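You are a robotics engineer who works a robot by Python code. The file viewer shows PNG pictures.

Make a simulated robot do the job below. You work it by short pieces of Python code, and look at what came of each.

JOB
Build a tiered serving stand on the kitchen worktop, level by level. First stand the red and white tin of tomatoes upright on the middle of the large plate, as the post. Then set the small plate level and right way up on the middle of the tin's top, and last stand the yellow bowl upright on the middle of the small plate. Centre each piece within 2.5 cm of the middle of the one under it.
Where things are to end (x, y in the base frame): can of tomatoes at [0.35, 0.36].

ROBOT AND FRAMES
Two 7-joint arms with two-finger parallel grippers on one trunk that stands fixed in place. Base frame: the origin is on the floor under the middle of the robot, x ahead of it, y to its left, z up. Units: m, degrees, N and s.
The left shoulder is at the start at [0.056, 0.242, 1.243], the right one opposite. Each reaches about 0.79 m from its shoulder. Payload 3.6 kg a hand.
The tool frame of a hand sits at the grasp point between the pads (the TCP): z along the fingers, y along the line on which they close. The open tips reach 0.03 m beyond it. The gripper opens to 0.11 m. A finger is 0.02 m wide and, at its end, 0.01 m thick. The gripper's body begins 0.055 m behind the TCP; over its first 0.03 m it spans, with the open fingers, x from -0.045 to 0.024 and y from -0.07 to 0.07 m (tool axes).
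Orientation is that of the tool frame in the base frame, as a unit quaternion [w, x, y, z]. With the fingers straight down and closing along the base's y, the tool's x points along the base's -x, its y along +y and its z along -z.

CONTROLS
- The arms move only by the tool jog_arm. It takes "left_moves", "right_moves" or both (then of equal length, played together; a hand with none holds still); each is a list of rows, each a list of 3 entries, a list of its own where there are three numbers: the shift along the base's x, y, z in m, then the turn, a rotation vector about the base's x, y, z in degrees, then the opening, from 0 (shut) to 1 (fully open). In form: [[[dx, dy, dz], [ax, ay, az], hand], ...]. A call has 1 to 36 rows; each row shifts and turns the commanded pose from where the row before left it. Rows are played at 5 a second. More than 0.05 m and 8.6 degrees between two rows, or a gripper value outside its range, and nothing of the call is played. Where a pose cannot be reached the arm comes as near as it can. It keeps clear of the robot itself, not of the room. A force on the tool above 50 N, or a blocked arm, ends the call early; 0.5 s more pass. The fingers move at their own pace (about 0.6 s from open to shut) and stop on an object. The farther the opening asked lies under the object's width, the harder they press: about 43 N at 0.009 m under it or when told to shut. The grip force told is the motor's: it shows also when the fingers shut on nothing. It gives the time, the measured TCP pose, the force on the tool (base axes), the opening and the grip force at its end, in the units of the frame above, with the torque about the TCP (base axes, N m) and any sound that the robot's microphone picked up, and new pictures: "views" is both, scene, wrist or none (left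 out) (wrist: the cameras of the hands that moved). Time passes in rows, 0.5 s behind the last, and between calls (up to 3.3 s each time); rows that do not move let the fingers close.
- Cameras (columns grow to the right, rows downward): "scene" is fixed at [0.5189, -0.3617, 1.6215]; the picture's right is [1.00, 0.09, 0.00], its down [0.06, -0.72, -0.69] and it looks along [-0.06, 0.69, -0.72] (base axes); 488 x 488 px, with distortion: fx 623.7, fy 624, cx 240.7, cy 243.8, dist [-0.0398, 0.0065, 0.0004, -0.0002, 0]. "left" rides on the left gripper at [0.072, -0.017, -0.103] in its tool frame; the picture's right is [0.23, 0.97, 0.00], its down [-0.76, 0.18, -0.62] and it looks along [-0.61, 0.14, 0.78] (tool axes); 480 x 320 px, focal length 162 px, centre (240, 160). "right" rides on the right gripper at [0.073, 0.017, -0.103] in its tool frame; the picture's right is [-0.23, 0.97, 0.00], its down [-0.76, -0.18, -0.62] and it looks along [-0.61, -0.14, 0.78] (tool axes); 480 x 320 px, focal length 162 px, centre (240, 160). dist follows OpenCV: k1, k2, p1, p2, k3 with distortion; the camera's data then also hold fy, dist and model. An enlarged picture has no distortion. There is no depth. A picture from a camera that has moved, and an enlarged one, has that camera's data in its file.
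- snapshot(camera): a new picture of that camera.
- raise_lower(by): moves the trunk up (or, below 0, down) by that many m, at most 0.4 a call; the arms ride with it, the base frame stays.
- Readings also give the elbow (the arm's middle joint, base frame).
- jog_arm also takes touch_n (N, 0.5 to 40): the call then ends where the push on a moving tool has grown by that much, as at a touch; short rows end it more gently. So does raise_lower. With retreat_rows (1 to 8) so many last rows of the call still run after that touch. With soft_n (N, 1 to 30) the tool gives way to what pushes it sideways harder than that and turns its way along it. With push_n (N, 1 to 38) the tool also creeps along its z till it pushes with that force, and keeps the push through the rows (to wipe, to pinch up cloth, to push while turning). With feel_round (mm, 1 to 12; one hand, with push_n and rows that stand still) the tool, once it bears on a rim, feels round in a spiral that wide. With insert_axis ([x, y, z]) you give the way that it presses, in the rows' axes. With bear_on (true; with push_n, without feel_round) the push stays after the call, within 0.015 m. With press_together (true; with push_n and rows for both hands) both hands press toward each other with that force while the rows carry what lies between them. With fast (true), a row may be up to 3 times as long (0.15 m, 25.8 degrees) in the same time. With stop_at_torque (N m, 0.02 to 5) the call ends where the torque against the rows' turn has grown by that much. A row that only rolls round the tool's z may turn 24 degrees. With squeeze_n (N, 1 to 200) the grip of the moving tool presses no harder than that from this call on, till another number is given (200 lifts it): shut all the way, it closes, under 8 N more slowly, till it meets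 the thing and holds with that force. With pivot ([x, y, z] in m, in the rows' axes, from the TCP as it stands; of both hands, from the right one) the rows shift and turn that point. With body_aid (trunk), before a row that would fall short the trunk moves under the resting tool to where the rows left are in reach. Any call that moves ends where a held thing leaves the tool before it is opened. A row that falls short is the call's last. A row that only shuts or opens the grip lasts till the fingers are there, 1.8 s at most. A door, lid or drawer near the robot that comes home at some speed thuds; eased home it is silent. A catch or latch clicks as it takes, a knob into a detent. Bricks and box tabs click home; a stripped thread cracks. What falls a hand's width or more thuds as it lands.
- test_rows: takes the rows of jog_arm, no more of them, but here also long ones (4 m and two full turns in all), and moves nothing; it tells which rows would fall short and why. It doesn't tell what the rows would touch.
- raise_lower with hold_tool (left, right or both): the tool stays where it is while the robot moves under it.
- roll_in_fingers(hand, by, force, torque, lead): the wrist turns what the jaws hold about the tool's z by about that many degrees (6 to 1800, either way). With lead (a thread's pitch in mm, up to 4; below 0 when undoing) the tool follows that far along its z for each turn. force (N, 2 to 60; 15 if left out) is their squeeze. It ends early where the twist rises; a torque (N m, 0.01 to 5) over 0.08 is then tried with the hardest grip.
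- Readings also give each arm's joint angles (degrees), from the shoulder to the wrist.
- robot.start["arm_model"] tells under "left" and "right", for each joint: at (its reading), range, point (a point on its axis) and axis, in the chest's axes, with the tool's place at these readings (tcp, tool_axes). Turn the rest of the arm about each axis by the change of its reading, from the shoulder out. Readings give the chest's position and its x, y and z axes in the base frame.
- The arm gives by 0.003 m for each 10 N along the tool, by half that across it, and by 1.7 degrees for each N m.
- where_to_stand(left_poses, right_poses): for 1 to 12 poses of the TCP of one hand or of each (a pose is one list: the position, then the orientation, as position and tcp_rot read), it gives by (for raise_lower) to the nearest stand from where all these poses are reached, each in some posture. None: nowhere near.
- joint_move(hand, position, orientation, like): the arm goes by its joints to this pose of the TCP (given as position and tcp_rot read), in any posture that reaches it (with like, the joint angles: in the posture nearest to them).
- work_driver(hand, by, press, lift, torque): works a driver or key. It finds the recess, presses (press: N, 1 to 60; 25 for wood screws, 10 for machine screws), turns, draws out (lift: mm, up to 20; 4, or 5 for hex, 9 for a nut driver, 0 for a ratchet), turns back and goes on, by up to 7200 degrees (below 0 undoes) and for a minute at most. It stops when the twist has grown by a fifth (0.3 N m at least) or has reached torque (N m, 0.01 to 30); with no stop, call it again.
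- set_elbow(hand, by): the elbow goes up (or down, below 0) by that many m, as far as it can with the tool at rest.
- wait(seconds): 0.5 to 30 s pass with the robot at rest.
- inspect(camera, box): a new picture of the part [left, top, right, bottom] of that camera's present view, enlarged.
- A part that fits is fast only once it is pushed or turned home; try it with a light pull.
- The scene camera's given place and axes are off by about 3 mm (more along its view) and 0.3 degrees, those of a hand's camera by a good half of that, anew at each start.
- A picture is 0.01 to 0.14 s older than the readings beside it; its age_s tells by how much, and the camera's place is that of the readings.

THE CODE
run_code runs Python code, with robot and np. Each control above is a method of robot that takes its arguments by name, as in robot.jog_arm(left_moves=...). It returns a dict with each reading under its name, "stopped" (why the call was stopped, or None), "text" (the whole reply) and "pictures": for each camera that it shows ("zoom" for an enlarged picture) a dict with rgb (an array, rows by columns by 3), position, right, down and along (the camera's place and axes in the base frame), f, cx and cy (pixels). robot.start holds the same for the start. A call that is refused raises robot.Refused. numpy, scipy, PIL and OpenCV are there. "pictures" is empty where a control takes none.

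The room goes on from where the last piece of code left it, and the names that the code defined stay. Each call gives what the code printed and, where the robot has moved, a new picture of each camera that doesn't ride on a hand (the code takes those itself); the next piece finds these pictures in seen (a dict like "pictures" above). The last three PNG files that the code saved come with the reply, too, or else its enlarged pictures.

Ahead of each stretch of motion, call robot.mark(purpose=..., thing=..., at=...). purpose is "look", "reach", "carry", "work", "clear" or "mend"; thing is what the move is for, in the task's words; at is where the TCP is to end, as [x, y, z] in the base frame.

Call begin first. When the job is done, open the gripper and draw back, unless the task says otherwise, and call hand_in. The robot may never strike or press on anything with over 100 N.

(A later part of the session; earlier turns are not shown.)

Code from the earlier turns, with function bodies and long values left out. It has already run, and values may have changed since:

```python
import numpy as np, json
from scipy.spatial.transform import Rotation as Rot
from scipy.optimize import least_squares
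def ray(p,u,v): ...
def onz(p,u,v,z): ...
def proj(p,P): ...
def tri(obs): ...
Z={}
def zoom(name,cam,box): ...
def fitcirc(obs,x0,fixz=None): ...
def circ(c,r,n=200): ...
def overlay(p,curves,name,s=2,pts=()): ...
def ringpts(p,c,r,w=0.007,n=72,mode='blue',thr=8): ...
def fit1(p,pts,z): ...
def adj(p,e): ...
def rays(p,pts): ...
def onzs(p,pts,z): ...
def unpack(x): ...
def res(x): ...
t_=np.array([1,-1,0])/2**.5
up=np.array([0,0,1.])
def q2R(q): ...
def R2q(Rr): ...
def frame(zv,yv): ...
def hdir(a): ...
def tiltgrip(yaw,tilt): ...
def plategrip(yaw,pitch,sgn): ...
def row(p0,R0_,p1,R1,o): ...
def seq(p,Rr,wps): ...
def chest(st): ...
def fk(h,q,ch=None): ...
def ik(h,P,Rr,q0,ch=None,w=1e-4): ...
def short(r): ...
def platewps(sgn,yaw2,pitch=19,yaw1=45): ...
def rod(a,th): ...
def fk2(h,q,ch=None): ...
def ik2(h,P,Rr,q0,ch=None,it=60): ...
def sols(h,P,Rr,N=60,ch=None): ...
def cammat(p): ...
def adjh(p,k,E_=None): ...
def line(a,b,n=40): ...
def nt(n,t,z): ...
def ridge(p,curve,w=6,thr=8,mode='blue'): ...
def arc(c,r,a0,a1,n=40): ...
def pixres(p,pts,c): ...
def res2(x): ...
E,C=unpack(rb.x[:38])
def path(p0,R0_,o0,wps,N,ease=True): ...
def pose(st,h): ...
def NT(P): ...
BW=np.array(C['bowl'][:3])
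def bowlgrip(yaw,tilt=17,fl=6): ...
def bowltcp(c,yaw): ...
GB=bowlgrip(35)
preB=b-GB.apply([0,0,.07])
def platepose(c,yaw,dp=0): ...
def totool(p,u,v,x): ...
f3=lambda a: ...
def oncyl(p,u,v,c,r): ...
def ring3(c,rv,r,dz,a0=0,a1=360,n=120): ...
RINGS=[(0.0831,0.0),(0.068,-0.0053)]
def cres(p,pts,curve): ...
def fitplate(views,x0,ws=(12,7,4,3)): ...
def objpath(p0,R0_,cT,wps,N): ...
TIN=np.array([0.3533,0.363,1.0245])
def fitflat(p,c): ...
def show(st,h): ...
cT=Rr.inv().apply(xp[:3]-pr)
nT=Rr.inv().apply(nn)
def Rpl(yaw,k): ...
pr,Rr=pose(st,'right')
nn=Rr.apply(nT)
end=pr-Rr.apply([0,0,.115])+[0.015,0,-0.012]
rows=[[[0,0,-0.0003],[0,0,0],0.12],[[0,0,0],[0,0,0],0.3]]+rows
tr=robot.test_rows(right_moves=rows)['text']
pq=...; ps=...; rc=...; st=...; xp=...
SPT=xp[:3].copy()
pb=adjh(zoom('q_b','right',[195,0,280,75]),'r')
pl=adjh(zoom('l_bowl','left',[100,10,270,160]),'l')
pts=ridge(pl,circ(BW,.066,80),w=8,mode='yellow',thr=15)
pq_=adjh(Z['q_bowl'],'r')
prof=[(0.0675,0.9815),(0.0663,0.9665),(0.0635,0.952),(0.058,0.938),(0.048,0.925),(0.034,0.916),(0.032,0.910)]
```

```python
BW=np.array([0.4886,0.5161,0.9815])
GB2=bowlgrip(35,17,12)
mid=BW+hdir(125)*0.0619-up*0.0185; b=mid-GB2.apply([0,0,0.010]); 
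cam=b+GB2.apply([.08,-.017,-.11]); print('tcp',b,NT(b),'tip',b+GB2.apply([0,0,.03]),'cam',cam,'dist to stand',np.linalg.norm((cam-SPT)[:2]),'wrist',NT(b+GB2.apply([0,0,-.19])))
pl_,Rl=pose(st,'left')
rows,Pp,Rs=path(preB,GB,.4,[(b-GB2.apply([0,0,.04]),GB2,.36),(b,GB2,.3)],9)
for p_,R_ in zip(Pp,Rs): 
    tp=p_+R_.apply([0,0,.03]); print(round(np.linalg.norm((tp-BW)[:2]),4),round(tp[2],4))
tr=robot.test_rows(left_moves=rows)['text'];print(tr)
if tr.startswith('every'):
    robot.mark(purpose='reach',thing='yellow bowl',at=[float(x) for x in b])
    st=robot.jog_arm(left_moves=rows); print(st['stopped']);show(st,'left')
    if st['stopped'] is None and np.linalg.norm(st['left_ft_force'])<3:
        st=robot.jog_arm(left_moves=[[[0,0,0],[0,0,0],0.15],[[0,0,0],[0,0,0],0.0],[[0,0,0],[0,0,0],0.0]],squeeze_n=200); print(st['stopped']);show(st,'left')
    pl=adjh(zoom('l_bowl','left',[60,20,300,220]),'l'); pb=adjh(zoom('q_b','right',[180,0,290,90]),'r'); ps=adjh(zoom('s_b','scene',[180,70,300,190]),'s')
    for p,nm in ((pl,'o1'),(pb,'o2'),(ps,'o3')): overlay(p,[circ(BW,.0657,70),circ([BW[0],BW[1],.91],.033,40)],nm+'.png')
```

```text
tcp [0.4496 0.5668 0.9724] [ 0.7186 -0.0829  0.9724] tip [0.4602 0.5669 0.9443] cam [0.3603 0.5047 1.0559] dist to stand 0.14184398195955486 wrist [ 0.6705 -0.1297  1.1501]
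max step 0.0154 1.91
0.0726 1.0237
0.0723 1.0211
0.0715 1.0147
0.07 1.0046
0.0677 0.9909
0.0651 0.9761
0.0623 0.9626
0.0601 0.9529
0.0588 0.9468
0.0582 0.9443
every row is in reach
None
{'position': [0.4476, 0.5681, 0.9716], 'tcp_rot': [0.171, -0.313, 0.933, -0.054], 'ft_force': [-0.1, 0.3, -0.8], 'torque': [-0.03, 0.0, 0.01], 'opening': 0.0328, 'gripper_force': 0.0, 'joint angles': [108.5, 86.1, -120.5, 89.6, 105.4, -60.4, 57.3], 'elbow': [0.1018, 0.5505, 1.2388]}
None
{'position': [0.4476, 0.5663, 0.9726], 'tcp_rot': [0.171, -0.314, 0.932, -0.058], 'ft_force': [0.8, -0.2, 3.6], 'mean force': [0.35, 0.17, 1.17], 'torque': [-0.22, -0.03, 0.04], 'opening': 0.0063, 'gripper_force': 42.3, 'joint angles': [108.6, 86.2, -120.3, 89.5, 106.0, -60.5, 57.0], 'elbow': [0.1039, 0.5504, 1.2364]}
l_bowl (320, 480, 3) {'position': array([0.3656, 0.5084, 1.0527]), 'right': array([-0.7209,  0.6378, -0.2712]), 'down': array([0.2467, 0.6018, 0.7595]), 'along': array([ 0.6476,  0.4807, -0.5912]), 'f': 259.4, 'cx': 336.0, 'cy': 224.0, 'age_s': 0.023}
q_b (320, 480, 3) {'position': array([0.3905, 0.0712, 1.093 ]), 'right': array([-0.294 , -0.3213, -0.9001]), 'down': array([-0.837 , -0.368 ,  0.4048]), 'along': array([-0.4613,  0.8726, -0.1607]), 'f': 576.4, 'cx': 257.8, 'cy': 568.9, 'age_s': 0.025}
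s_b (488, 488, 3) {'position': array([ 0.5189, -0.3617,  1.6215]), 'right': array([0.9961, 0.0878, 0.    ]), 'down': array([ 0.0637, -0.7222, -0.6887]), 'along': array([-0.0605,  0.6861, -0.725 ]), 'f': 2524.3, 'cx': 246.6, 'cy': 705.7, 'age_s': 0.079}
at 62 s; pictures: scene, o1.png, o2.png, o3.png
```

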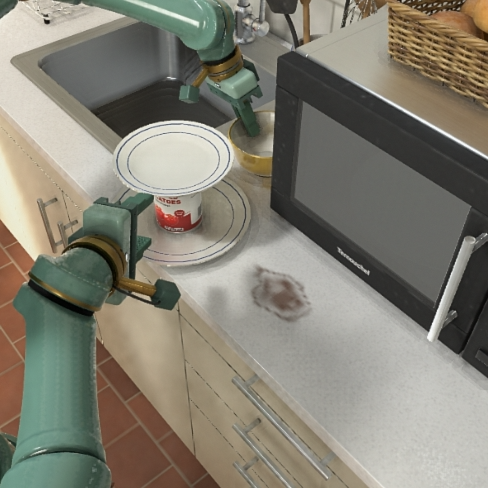

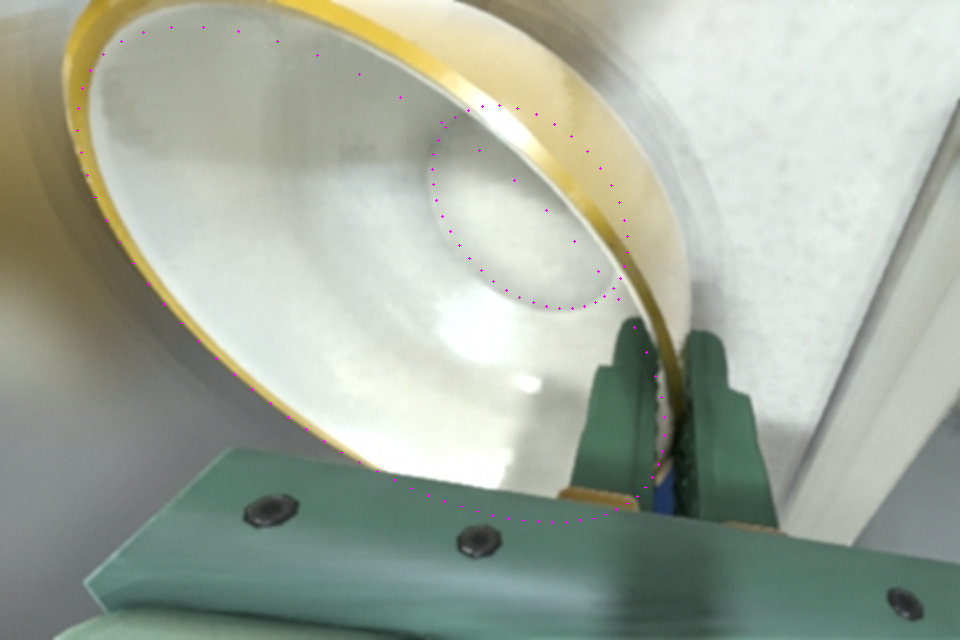

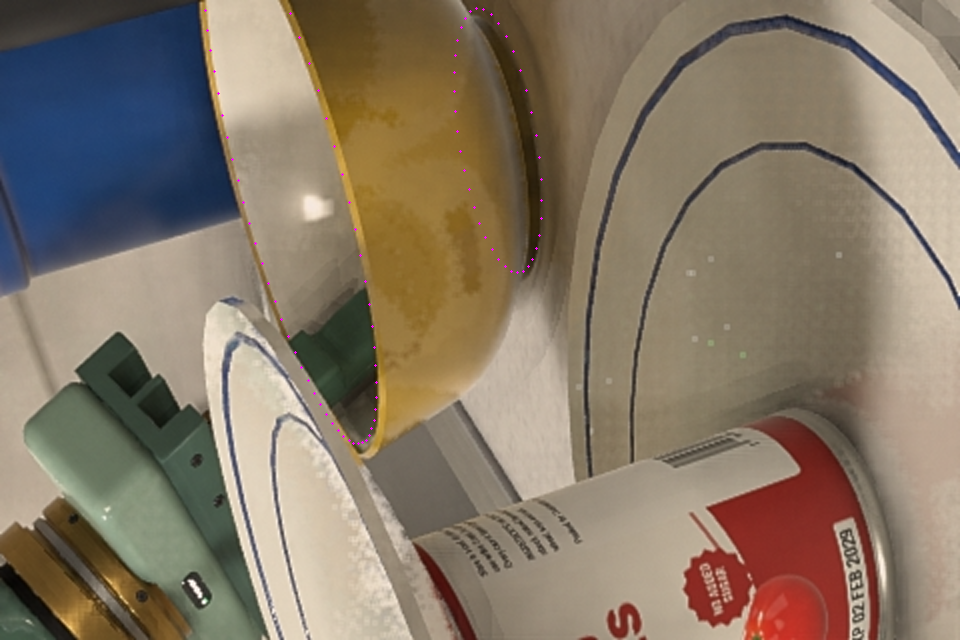

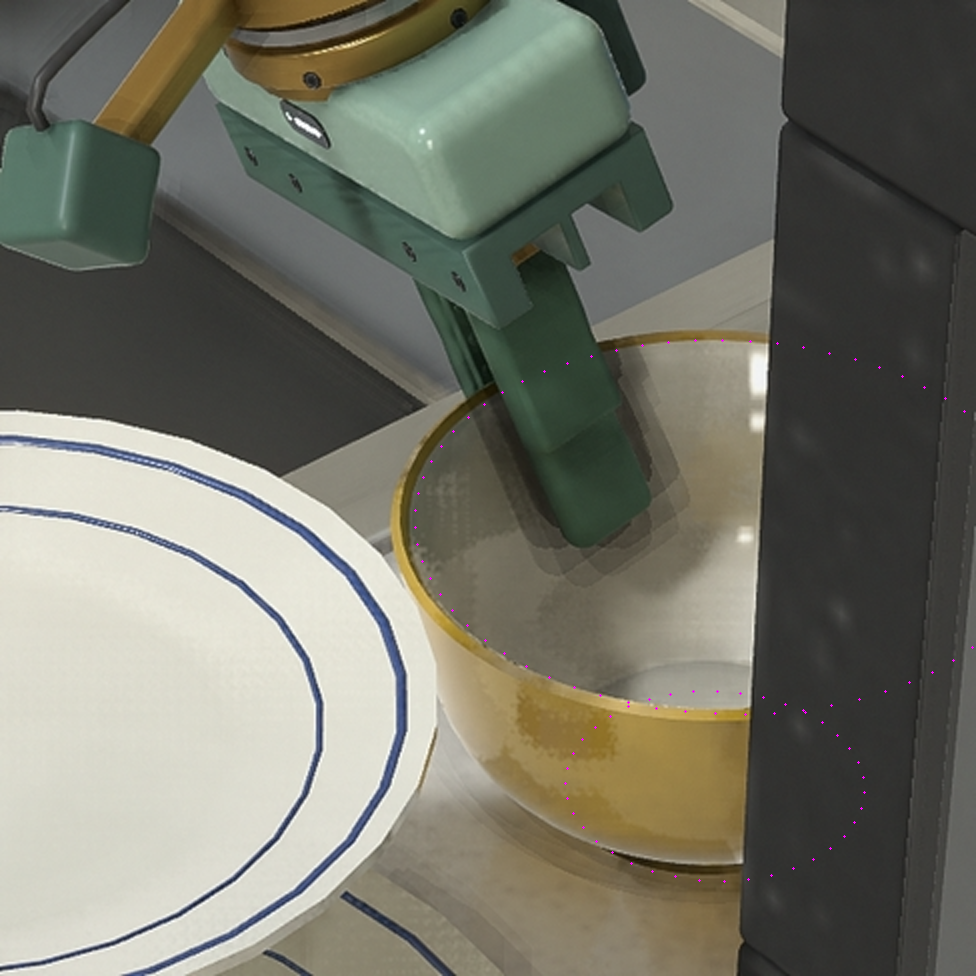

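```python
def fitbowl(views,x0,ws=(14,8,5,4),r=0.0657):
    x=np.array(x0,float)
    for w in ws:
        obs=[]
        for p,(a0,a1),k in views:
            pts=rimpts(p,ring3(x[:3],x[3:],r,0,a0,a1,80),w*k)
            if len(pts): obs.append((p,pts))
        f=lambda x:np.concatenate([cres(p,pts,ring3(x[:3],x[3:],r,0,n=721)) for p,pts in obs])
        r_=least_squares(f,x,loss='cauchy',f_scale=0.7,x_scale=[.001]*3+[.01]*2); x=r_.x
    nrm=Rot.from_rotvec([x[3],x[4],0]).apply(up)
    print('centre',x[:3],'normal',nrm,'tilt',round(np.degrees(np.hypot(*x[3:])),2),'med',round(np.median(np.abs(r_.fun)),2),[len(o[1]) for o in obs])
    return x
def rimpts(p,curve,w): return ridge(p,curve,w=w,thr=20,mode='yellow')
pl_,Rl=pose(st,'left')
robot.mark(purpose='carry',thing='yellow bowl',at=[0.314,0.414,1.093])
rows,_,_=path(pl_,Rl,0,[(pl_+[0,0,.02]-t_*.002,Rl,0)],5)
st=robot.jog_arm(left_moves=rows+[[[0,0,0],[0,0,0],0.0]]*2); print(st['stopped']); show(st,'left')
pl=adjh(zoom('l_bowl','left',[50,0,310,220]),'l'); pb=adjh(zoom('q_b','right',[170,0,280,90]),'r'); ps=adjh(zoom('s_b','scene',[180,70,300,190]),'s')
xb=fitbowl([(pl,(0,360),1),(pb,(0,360),.7),(ps,(60,290),1)],np.r_[BW+[-.003,.002,.021],0,0])
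for p,nm in ((pl,'o1'),(pb,'o2'),(ps,'o3')): overlay(p,[ring3(xb[:3],xb[3:],.0657,0),ring3(xb[:3],xb[3:],.033,-.0715)],nm+'.png')
```

```text
max step 0.0069 0.0
None
{'position': [0.4448, 0.5683, 0.9927], 'tcp_rot': [0.171, -0.312, 0.933, -0.054], 'ft_force': [-0.3, -0.4, -2.6], 'mean force': [0.04, -0.24, -2.45], 'torque': [0.11, 0.07, 0.02], 'opening': 0.0063, 'gripper_force': 42.6, 'joint angles': [110.2, 87.7, -118.1, 90.9, 106.4, -65.3, 58.5], 'elbow': [0.095, 0.5553, 1.2362]}
l_bowl (320, 480, 3) {'position': array([0.3646, 0.5096, 1.0707]), 'right': array([-0.7185,  0.6423, -0.2667]), 'down': array([0.2503, 0.5965, 0.7626]), 'along': array([ 0.6489,  0.4812, -0.5893]), 'f': 235.8, 'cx': 327.3, 'cy': 232.7, 'age_s': 0.022}
q_b (320, 480, 3) {'position': array([0.3908, 0.0716, 1.093 ]), 'right': array([-0.2942, -0.3216, -0.9   ]), 'down': array([-0.837 , -0.3678,  0.4051]), 'along': array([-0.4612,  0.8726, -0.1609]), 'f': 576.4, 'cx': 293.3, 'cy': 568.9, 'age_s': 0.025}
s_b (488, 488, 3) {'position': array([ 0.5189, -0.3617,  1.6215]), 'right': array([0.9961, 0.0878, 0.    ]), 'down': array([ 0.0637, -0.7222, -0.6887]), 'along': array([-0.0605,  0.6861, -0.725 ]), 'f': 2524.3, 'cx': 246.6, 'cy': 705.7, 'age_s': 0.045}
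centre [0.4814 0.5157 0.9988] normal [ 0.0031 -0.0424  0.9991] tilt 2.44 med 0.14 [28, 20, 34]
at 63 s; pictures: scene, o1.png, o2.png, o3.png
```

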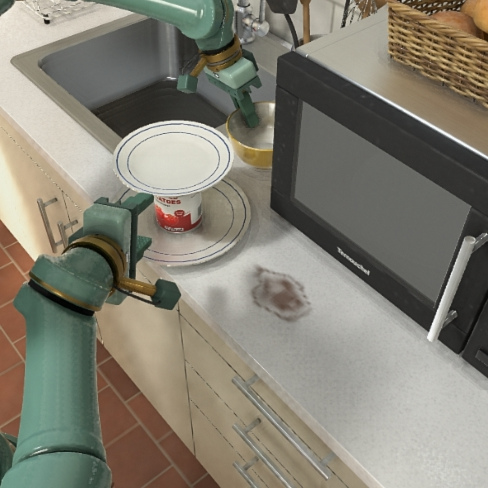

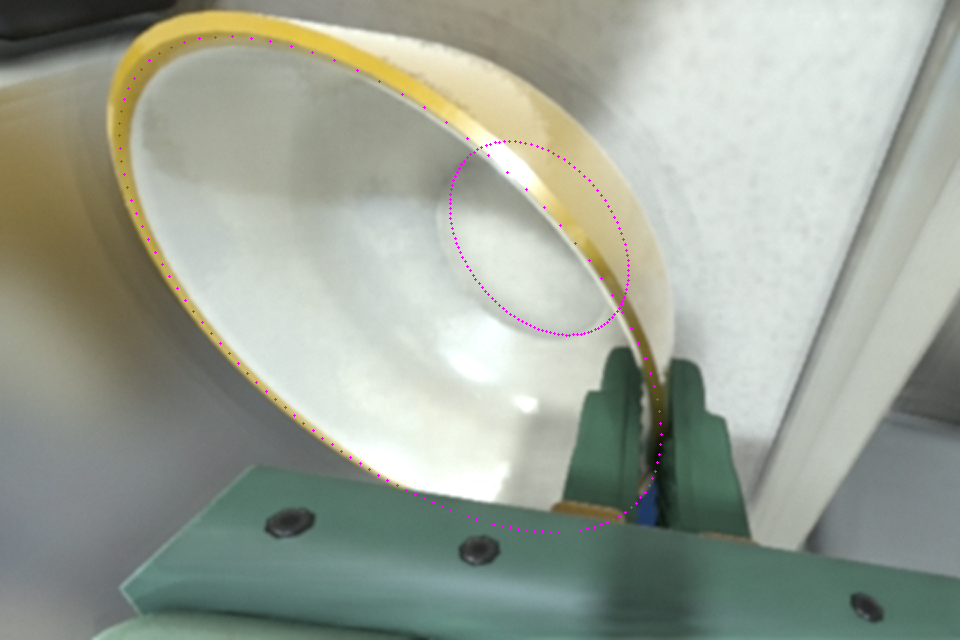

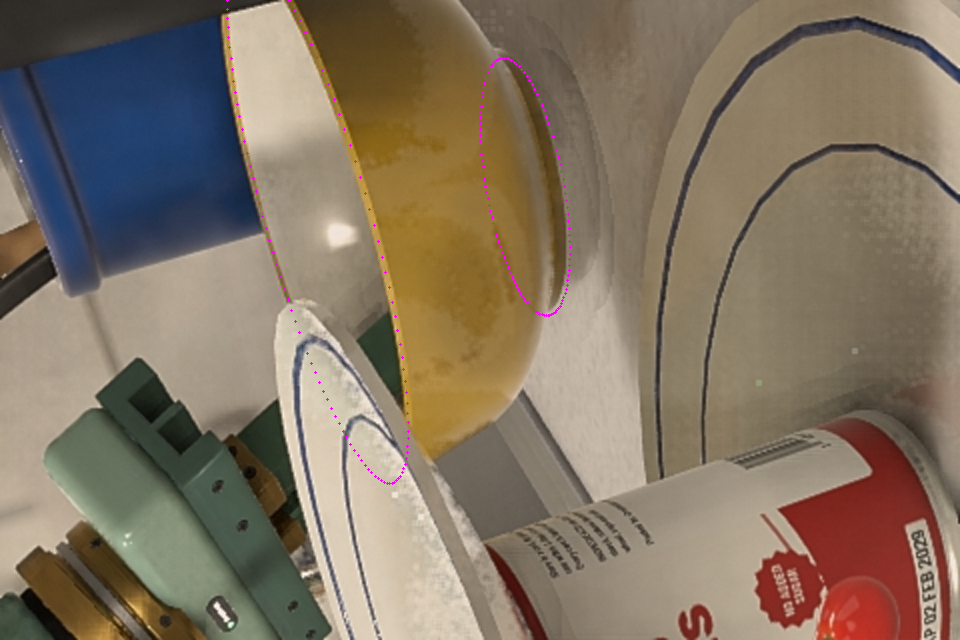

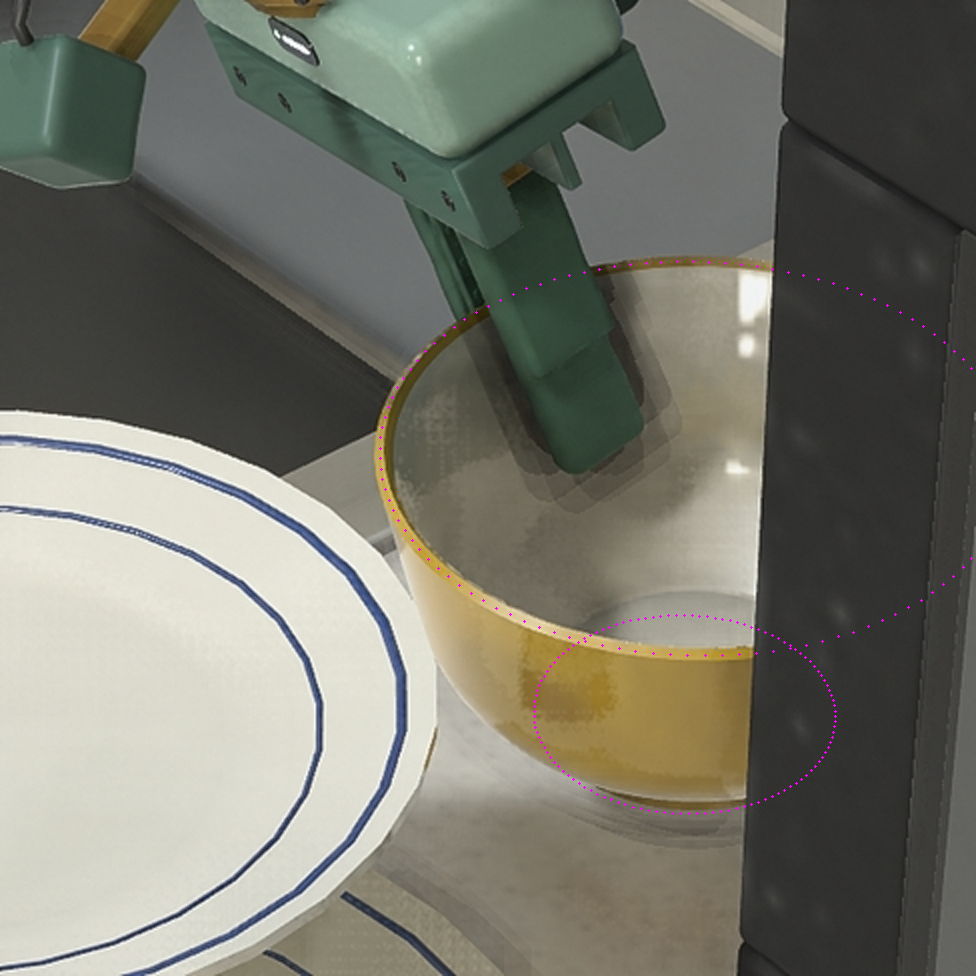

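```python
pl_,Rl=pose(st,'left')
cB=Rl.inv().apply(xb[:3]-pl_); nB=Rl.inv().apply(Rot.from_rotvec([xb[3],xb[4],0]).apply(up)); lev=-np.array([xb[3],xb[4],0])
def Rb(dy,k): return Rot.from_euler('z',dy,degrees=True)*Rot.from_rotvec(lev*k)*Rl
goal=np.array([0.3528,0.3631,1.12])
rows,Pc,Pt,Rs=objpath(pl_,Rl,cB,[([.474,.513,1.08],Rb(0,.4)),([.452,.490,1.132],Rb(0,.8)),([.39,.41,1.142],Rb(0,1)),(goal,Rb(0,1))],28)
for c in Pc[::2]: print(c,NT(c),round(np.linalg.norm((c-TIN)[:2]),3))
tr=robot.test_rows(left_moves=rows)['text'];print(tr)
if tr.startswith('every'):
    robot.mark(purpose='carry',thing='yellow bowl',at=[float(x) for x in Pt[-1]-[0,0,.018]])
    st=robot.jog_arm(left_moves=rows+[[[0,0,0],[0,0,0],0.0]]*2); print(st['stopped']);show(st,'left')
    pl_,Rl=pose(st,'left')
    pl=adjh(zoom('l_bowl','left',[50,0,310,220]),'l'); pb=adjh(zoom('q_b','right',[130,30,290,170]),'r'); ps=adjh(zoom('s_b','scene',[100,50,260,210]),'s')
    if st['stopped'] is None:
        nn=Rl.apply(nB); xb=fitbowl([(pl,(0,360),1),(pb,(0,360),.6),(ps,(0,360),.7)],np.r_[pl_+Rl.apply(cB),-nn[1],nn[0]])
        print('in tool',Rl.inv().apply(xb[:3]-pl_),cB)
    for p,nm in ((pl,'o1'),(pb,'o2'),(ps,'o3')): overlay(p,[ring3(xb[:3],xb[3:],.0657,0),ring3(xb[:3],xb[3:],.033,-.0715),circ(SPT,.0831,80)],nm+'.png')
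```

```text
max step 0.0147 0.24
tcp max step 0.014496496850057038
[0.4814 0.5157 0.9988] [ 0.7051 -0.0242  0.9988] 0.199
[0.4814 0.5157 1.0069] [ 0.705  -0.0243  1.0069] 0.199
[0.4804 0.5154 1.0279] [ 0.7041 -0.0248  1.0279] 0.198
[0.4779 0.5145 1.0531] [ 0.7018 -0.0259  1.0531] 0.196
[0.4745 0.5132 1.077 ] [ 0.6984 -0.0274  1.077 ] 0.193
[0.4684 0.5081 1.1026] [ 0.6905 -0.0281  1.1026] 0.185
[0.4582 0.4969 1.1259] [ 0.6754 -0.0274  1.1259] 0.17
[0.4465 0.4836 1.1341] [ 0.6577 -0.0262  1.1341] 0.152
[0.432  0.4652 1.1378] [ 0.6344 -0.0235  1.1378] 0.129
[0.4156 0.4436 1.1404] [ 0.6075 -0.0198  1.1404] 0.102
[0.399  0.4216 1.1418] [ 0.5802 -0.016   1.1418] 0.074
[0.3836 0.4019 1.1411] [ 0.5554 -0.0129  1.1411] 0.049
[0.3688 0.3832 1.1334] [ 0.5318 -0.0102  1.1334] 0.025
[0.3571 0.3685 1.1239] [ 0.5131 -0.0081  1.1239] 0.007
[0.3528 0.3631 1.12  ] [ 0.5062 -0.0073  1.12  ] 0.001
every row is in reach
None
{'position': [0.3175, 0.4158, 1.1114], 'tcp_rot': [0.165, -0.316, 0.932, -0.074], 'ft_force': [-0.2, -0.1, -2.7], 'mean force': [-0.11, -0.19, -3.12], 'torque': [0.12, 0.11, 0.0], 'opening': 0.0063, 'gripper_force': 42.4, 'joint angles': [125.6, 107.1, -103.0, 138.6, 120.5, -106.8, 103.6], 'elbow': [0.0053, 0.5485, 1.2074]}
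l_bowl (320, 480, 3) {'position': array([0.2365, 0.3606, 1.1921]), 'right': array([-0.7194,  0.629 , -0.2947]), 'down': array([0.2476, 0.6286, 0.7373]), 'along': array([ 0.649 ,  0.4575, -0.608 ]), 'f': 235.8, 'cx': 327.3, 'cy': 232.7, 'age_s': 0.053}
q_b (320, 480, 3) {'position': array([0.3907, 0.0714, 1.0929]), 'right': array([-0.2944, -0.3215, -0.8999]), 'down': array([-0.8369, -0.3678,  0.4052]), 'along': array([-0.4612,  0.8726, -0.1607]), 'f': 370.5, 'cx': 308.6, 'cy': 297.1, 'age_s': 0.023}
s_b (488, 488, 3) {'position': array([ 0.5189, -0.3617,  1.6215]), 'right': array([0.9961, 0.0878, 0.    ]), 'down': array([ 0.0637, -0.7222, -0.6887]), 'along': array([-0.0605,  0.6861, -0.725 ]), 'f': 1889.6, 'cx': 428.9, 'cy': 590.2, 'age_s': 0.076}
centre [0.3535 0.3636 1.1199] normal [-0.0036 -0.0045  1.    ] tilt 0.33 med 0.24 [28, 35]
in tool [ 0.0029 -0.0636  0.0066] [ 0.0025 -0.064   0.0069]
at 69 s; pictures: scene, o1.png, o2.png, o3.png
```

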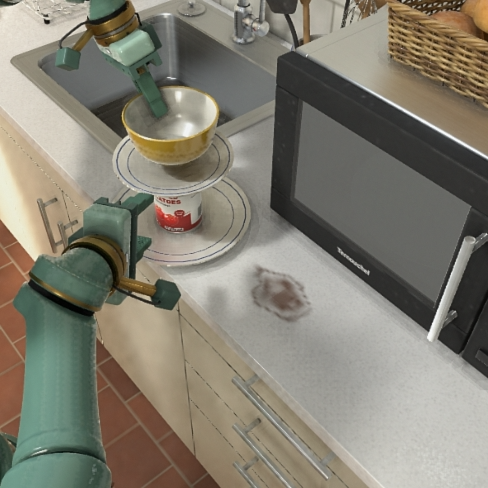

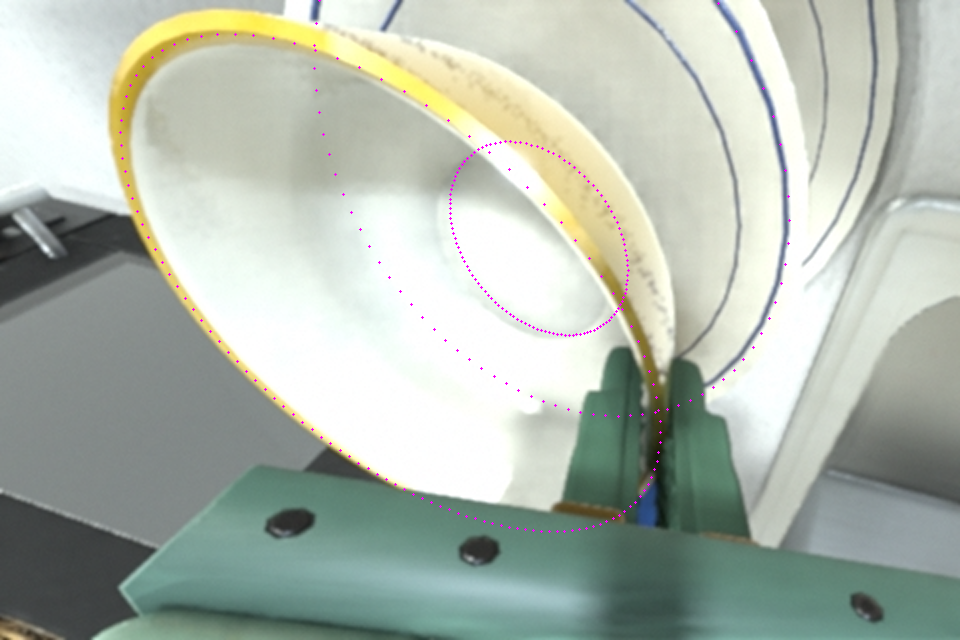

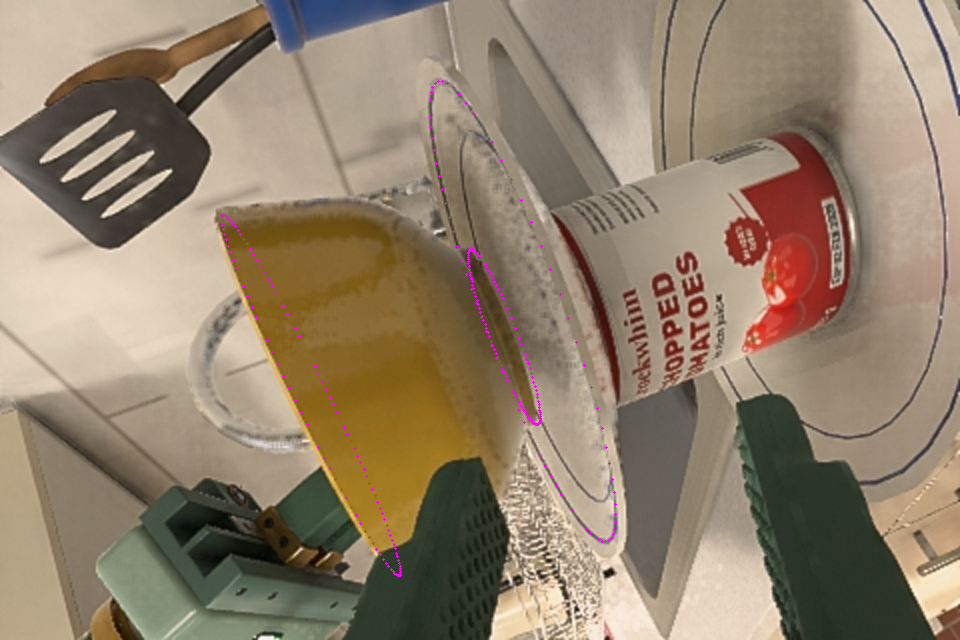

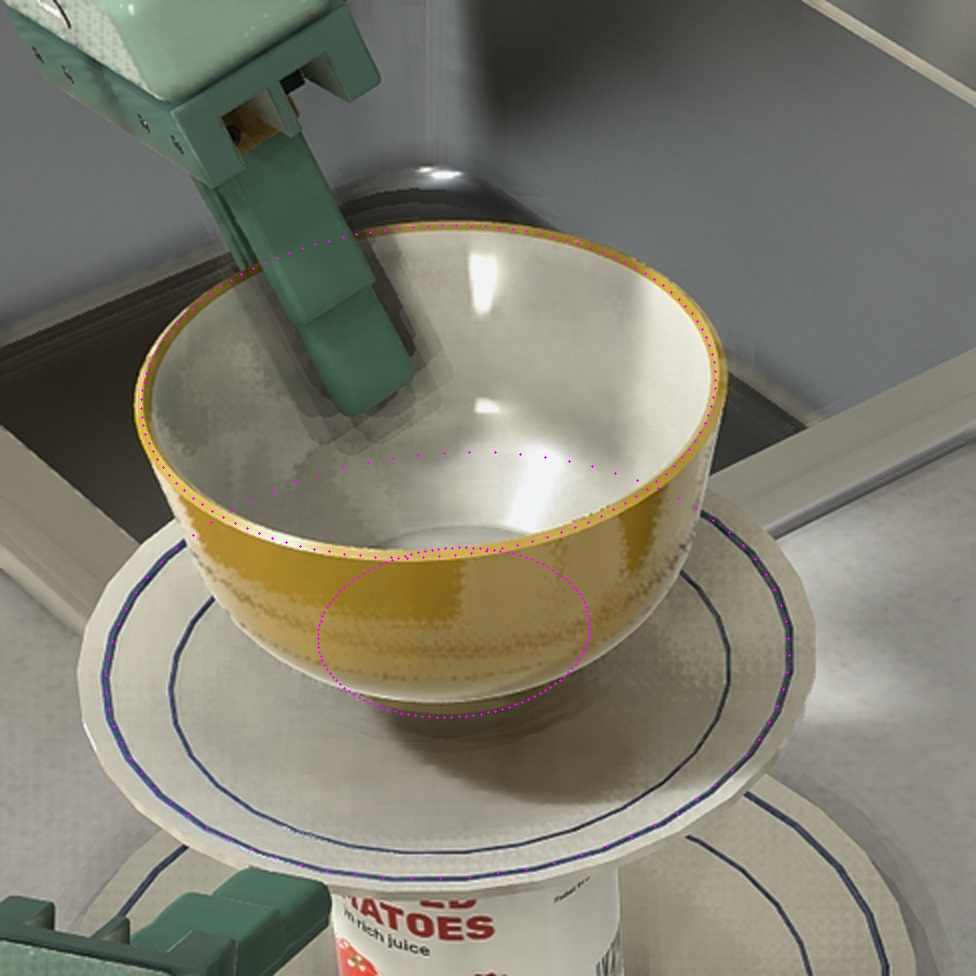

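```python
rows=[[[-0.0002,-0.0001,-0.004],[0,0,0],0.0]]*3+[[[0,0,-0.0013],[0,0,0],0.0]]*10
st=robot.jog_arm(left_moves=rows,touch_n=3); print(st['stopped']); show(st,'left')
pl_,Rl=pose(st,'left'); print('rim centre',pl_+Rl.apply(cB))
pb=adjh(zoom('q_b','right',[130,30,290,170]),'r')
overlay(pb,[circ(pl_+Rl.apply(cB)-[0,0,.0715],.033,40),circ(SPT,.0831,80)],'o2.png')
p1=pl_+[0,0,-.0005]
endL=np.array([0.315,0.50,1.19])
rowsE,Pp,Rs=path(p1,Rl,.3,[(p1-Rl.apply([0,0,.03])+[0,0,.002],Rl,.3),(p1+[-.016,.012,.066],Rl,.35),(endL,Rl,.7)],13)
for p_,R_ in zip(Pp,Rs): 
    tp=p_+R_.apply([0,0,.03]); print(round(np.linalg.norm((tp-TIN)[:2]),4),round(tp[2],4))
rowsE=[[[0,0,-0.0005],[0,0,0],0.12],[[0,0,0],[0,0,0],0.3]]+rowsE
print(robot.test_rows(left_moves=rowsE)['text'])
```

```text
stopped in row 10 (left hand): the force on the tool changed by as much as was asked; the commanded pose now lies on the row's line, as far along as the tool got
{'position': [0.3168, 0.4144, 1.0934], 'tcp_rot': [0.164, -0.317, 0.931, -0.075], 'ft_force': [-0.8, 0.1, -0.4], 'torque': [0.07, 0.07, 0.03], 'opening': 0.0063, 'gripper_force': 42.8, 'joint angles': [124.1, 108.2, -105.8, 139.3, 115.7, -102.8, 101.5], 'elbow': [-0.0015, 0.5442, 1.2007]}
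rim centre [0.3536 0.3622 1.1019]
q_b (320, 480, 3) {'position': array([0.3905, 0.0713, 1.093 ]), 'right': array([-0.2942, -0.3213, -0.9001]), 'down': array([-0.8371, -0.3679,  0.4049]), 'along': array([-0.4612,  0.8726, -0.1607]), 'f': 370.5, 'cx': 308.6, 'cy': 297.1, 'age_s': 0.046}
max step 0.0176 0.0
0.0566 1.0649
0.0572 1.0675
0.0586 1.0739
0.0609 1.0841
0.0637 1.0983
0.0684 1.1152
0.0743 1.1294
0.0808 1.1386
0.09 1.1472
0.1021 1.1544
0.1159 1.1592
0.1274 1.1613
0.1353 1.1619
0.1387 1.162
every row is in reach
at 72 s; pictures: scene, q_b.png, o2.png
```

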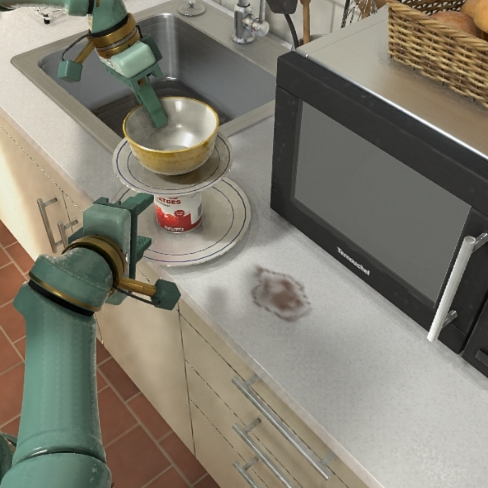

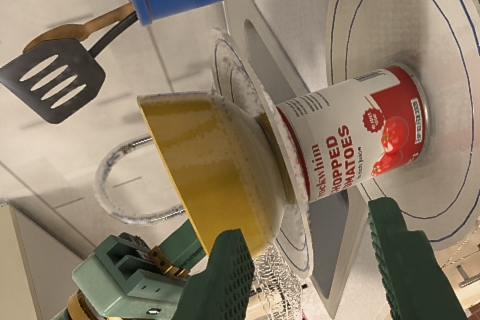

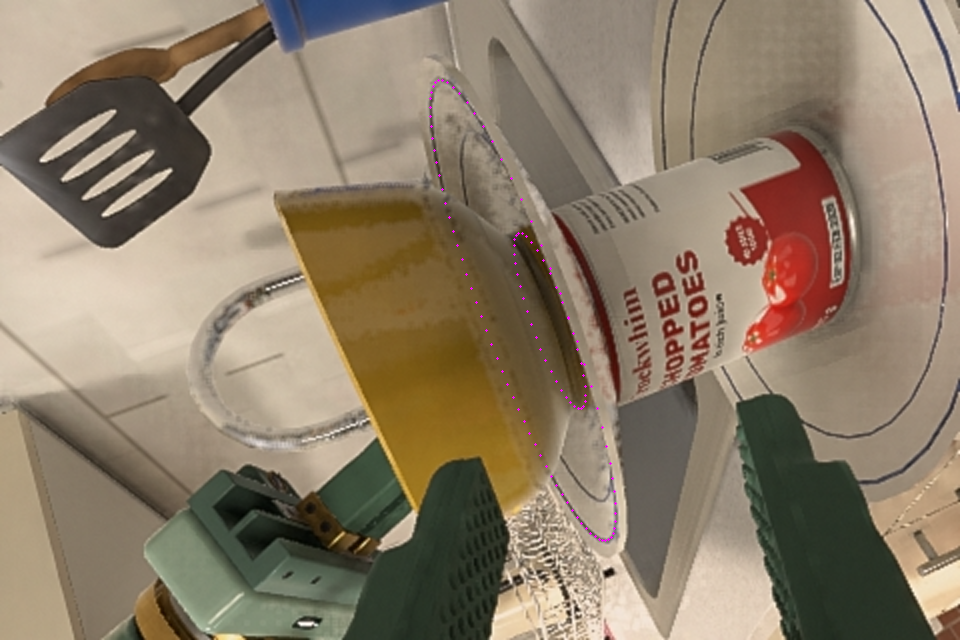

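```python
pr,Rr=pose(st,'right')
rr,_,_=path(pr,Rr,.45,[(pr+[0.005,-0.06,0.01],Rr,.7)],13)
rr=[[[0,0,0],[0,0,0],0.45]]*2+rr
tr=robot.test_rows(left_moves=rowsE,right_moves=rr)['text'];print(tr)
if tr.startswith('every'):
    robot.mark(purpose='clear',thing='yellow bowl',at=[float(x) for x in endL])
    st=robot.jog_arm(left_moves=rowsE,right_moves=rr); print(st['stopped']); show(st,'left'); show(st,'right')
    pb=adjh(zoom('q_b','right',[150,30,310,160]),'r'); ps=adjh(zoom('s_b','scene',[85,80,280,275]),'s'); pl=adjh(zoom('l_b2','left',[40,0,300,170]),'l')
    print('bowl'); xb=fitbowl([(pl,(0,360),.5),(ps,(0,360),.5)],np.r_[.3533,.3625,1.102,0,0])
    print('small plate'); xp=fitplate([(ps,(170,390)),(pb,(0,360))],np.r_[SPT,0,0],ws=(4,3,3))
    cs=[ring3(xb[:3],xb[3:],.0657,0),ring3(xp[:3],xp[3:],.0831,0),circ([TIN[0],TIN[1],.916],.0375,50),circ(C['lpo'][:3],C['lpo'][3],90)]
    for p,nm in ((pl,'o1'),(pb,'o2'),(ps,'o3')): overlay(p,cs,nm+'.png')
```

```text
max step 0.0065 0.0
every row is in reach
None
{'position': [0.3143, 0.5007, 1.1887], 'tcp_rot': [0.165, -0.316, 0.931, -0.075], 'ft_force': [0.0, 0.1, 0.2], 'torque': [0.04, -0.01, 0.01], 'opening': 0.0776, 'gripper_force': 0.0, 'joint angles': [125.2, 106.0, -86.9, 120.4, 139.6, -125.0, 96.8], 'elbow': [0.0065, 0.5483, 1.2173]}
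{'position': [0.3437, 0.1235, 1.0806], 'tcp_rot': [-0.555, 0.827, -0.075, 0.048], 'ft_force': [-0.6, 0.6, 0.0], 'torque': [0.02, 0.01, 0.01], 'opening': 0.0769, 'gripper_force': 0.0, 'joint angles': [88.0, 22.2, -100.7, 124.5, 30.2, -32.0, -21.2], 'elbow': [0.3537, -0.3332, 1.1973]}
q_b (320, 480, 3) {'position': array([0.396 , 0.0101, 1.1034]), 'right': array([-0.2928, -0.3209, -0.9007]), 'down': array([-0.8384, -0.3668,  0.4033]), 'along': array([-0.4598,  0.8732, -0.1616]), 'f': 399.0, 'cx': 264.6, 'cy': 320.0, 'age_s': 0.044}
s_b (488, 488, 3) {'position': array([ 0.5189, -0.3617,  1.6215]), 'right': array([0.9961, 0.0878, 0.    ]), 'down': array([ 0.0637, -0.7222, -0.6887]), 'along': array([-0.0605,  0.6861, -0.725 ]), 'f': 1553.4, 'cx': 389.7, 'cy': 410.0, 'age_s': 0.064}
l_b2 (320, 480, 3) {'position': array([0.2341, 0.4461, 1.2703]), 'right': array([-0.718 ,  0.6295, -0.297 ]), 'down': array([0.2469, 0.6292, 0.7371]), 'along': array([ 0.6508,  0.4558, -0.6071]), 'f': 299.3, 'cx': 369.2, 'cy': 295.4, 'age_s': 0.041}
bowl
centre [0.3535 0.3629 1.1017] normal [-0.0002 -0.0097  1.    ] tilt 0.56 med 0.07 [15, 35]
small plate
centre [0.3525 0.3629 1.0419] normal [-0.0038  0.0054  1.    ] tilt 0.37 med 0.14 [70, 70, 28, 22]
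at 76 s; pictures: scene, o1.png, o2.png, o3.png
```

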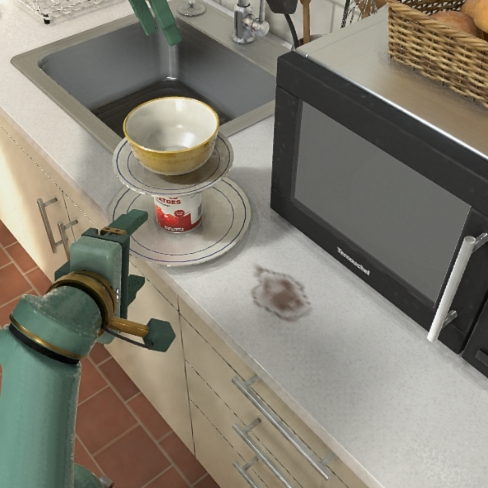

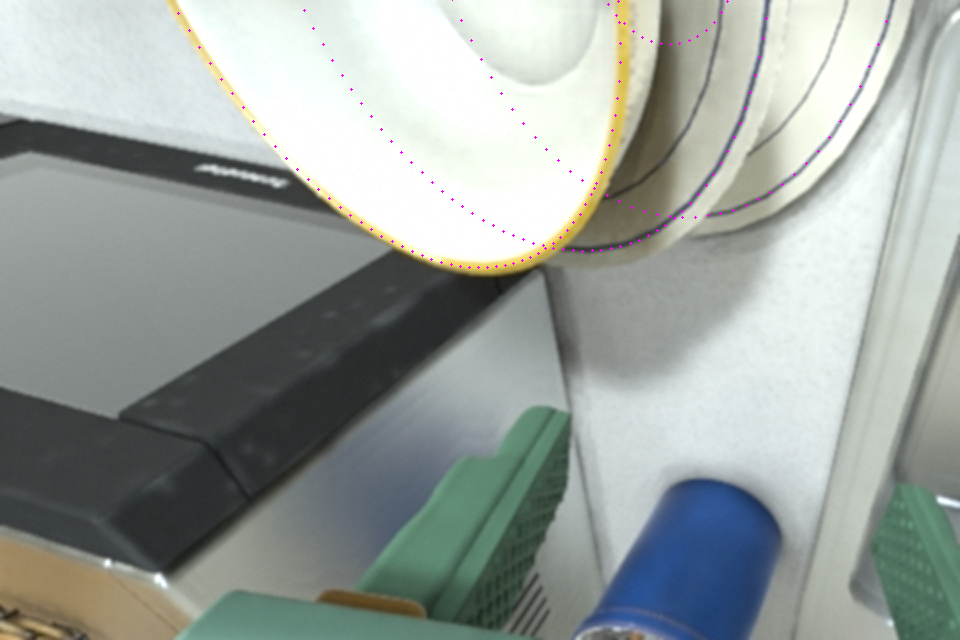

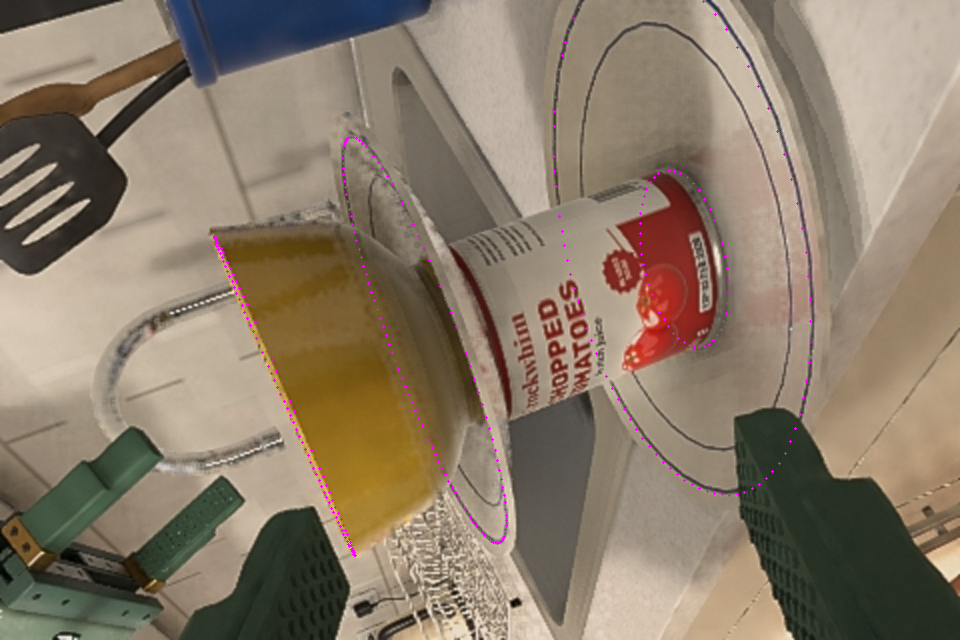

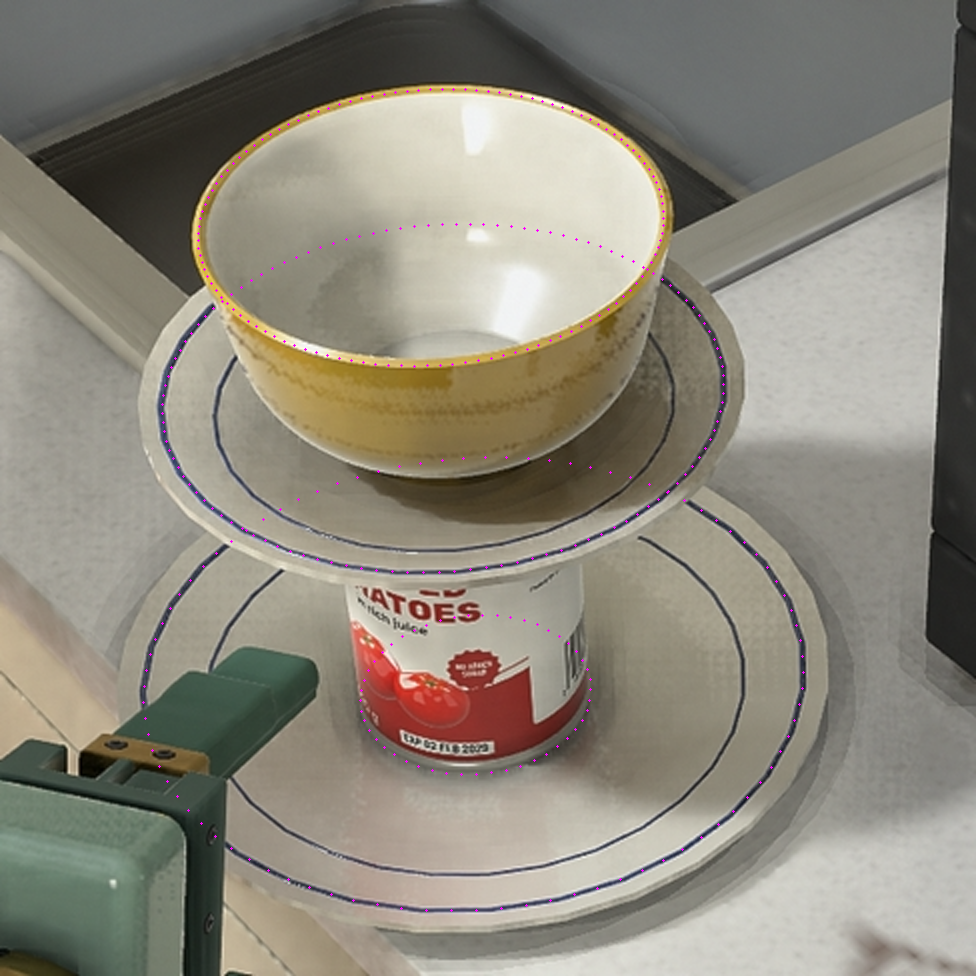

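Request:
hand_in()

```text
Handed in.
```

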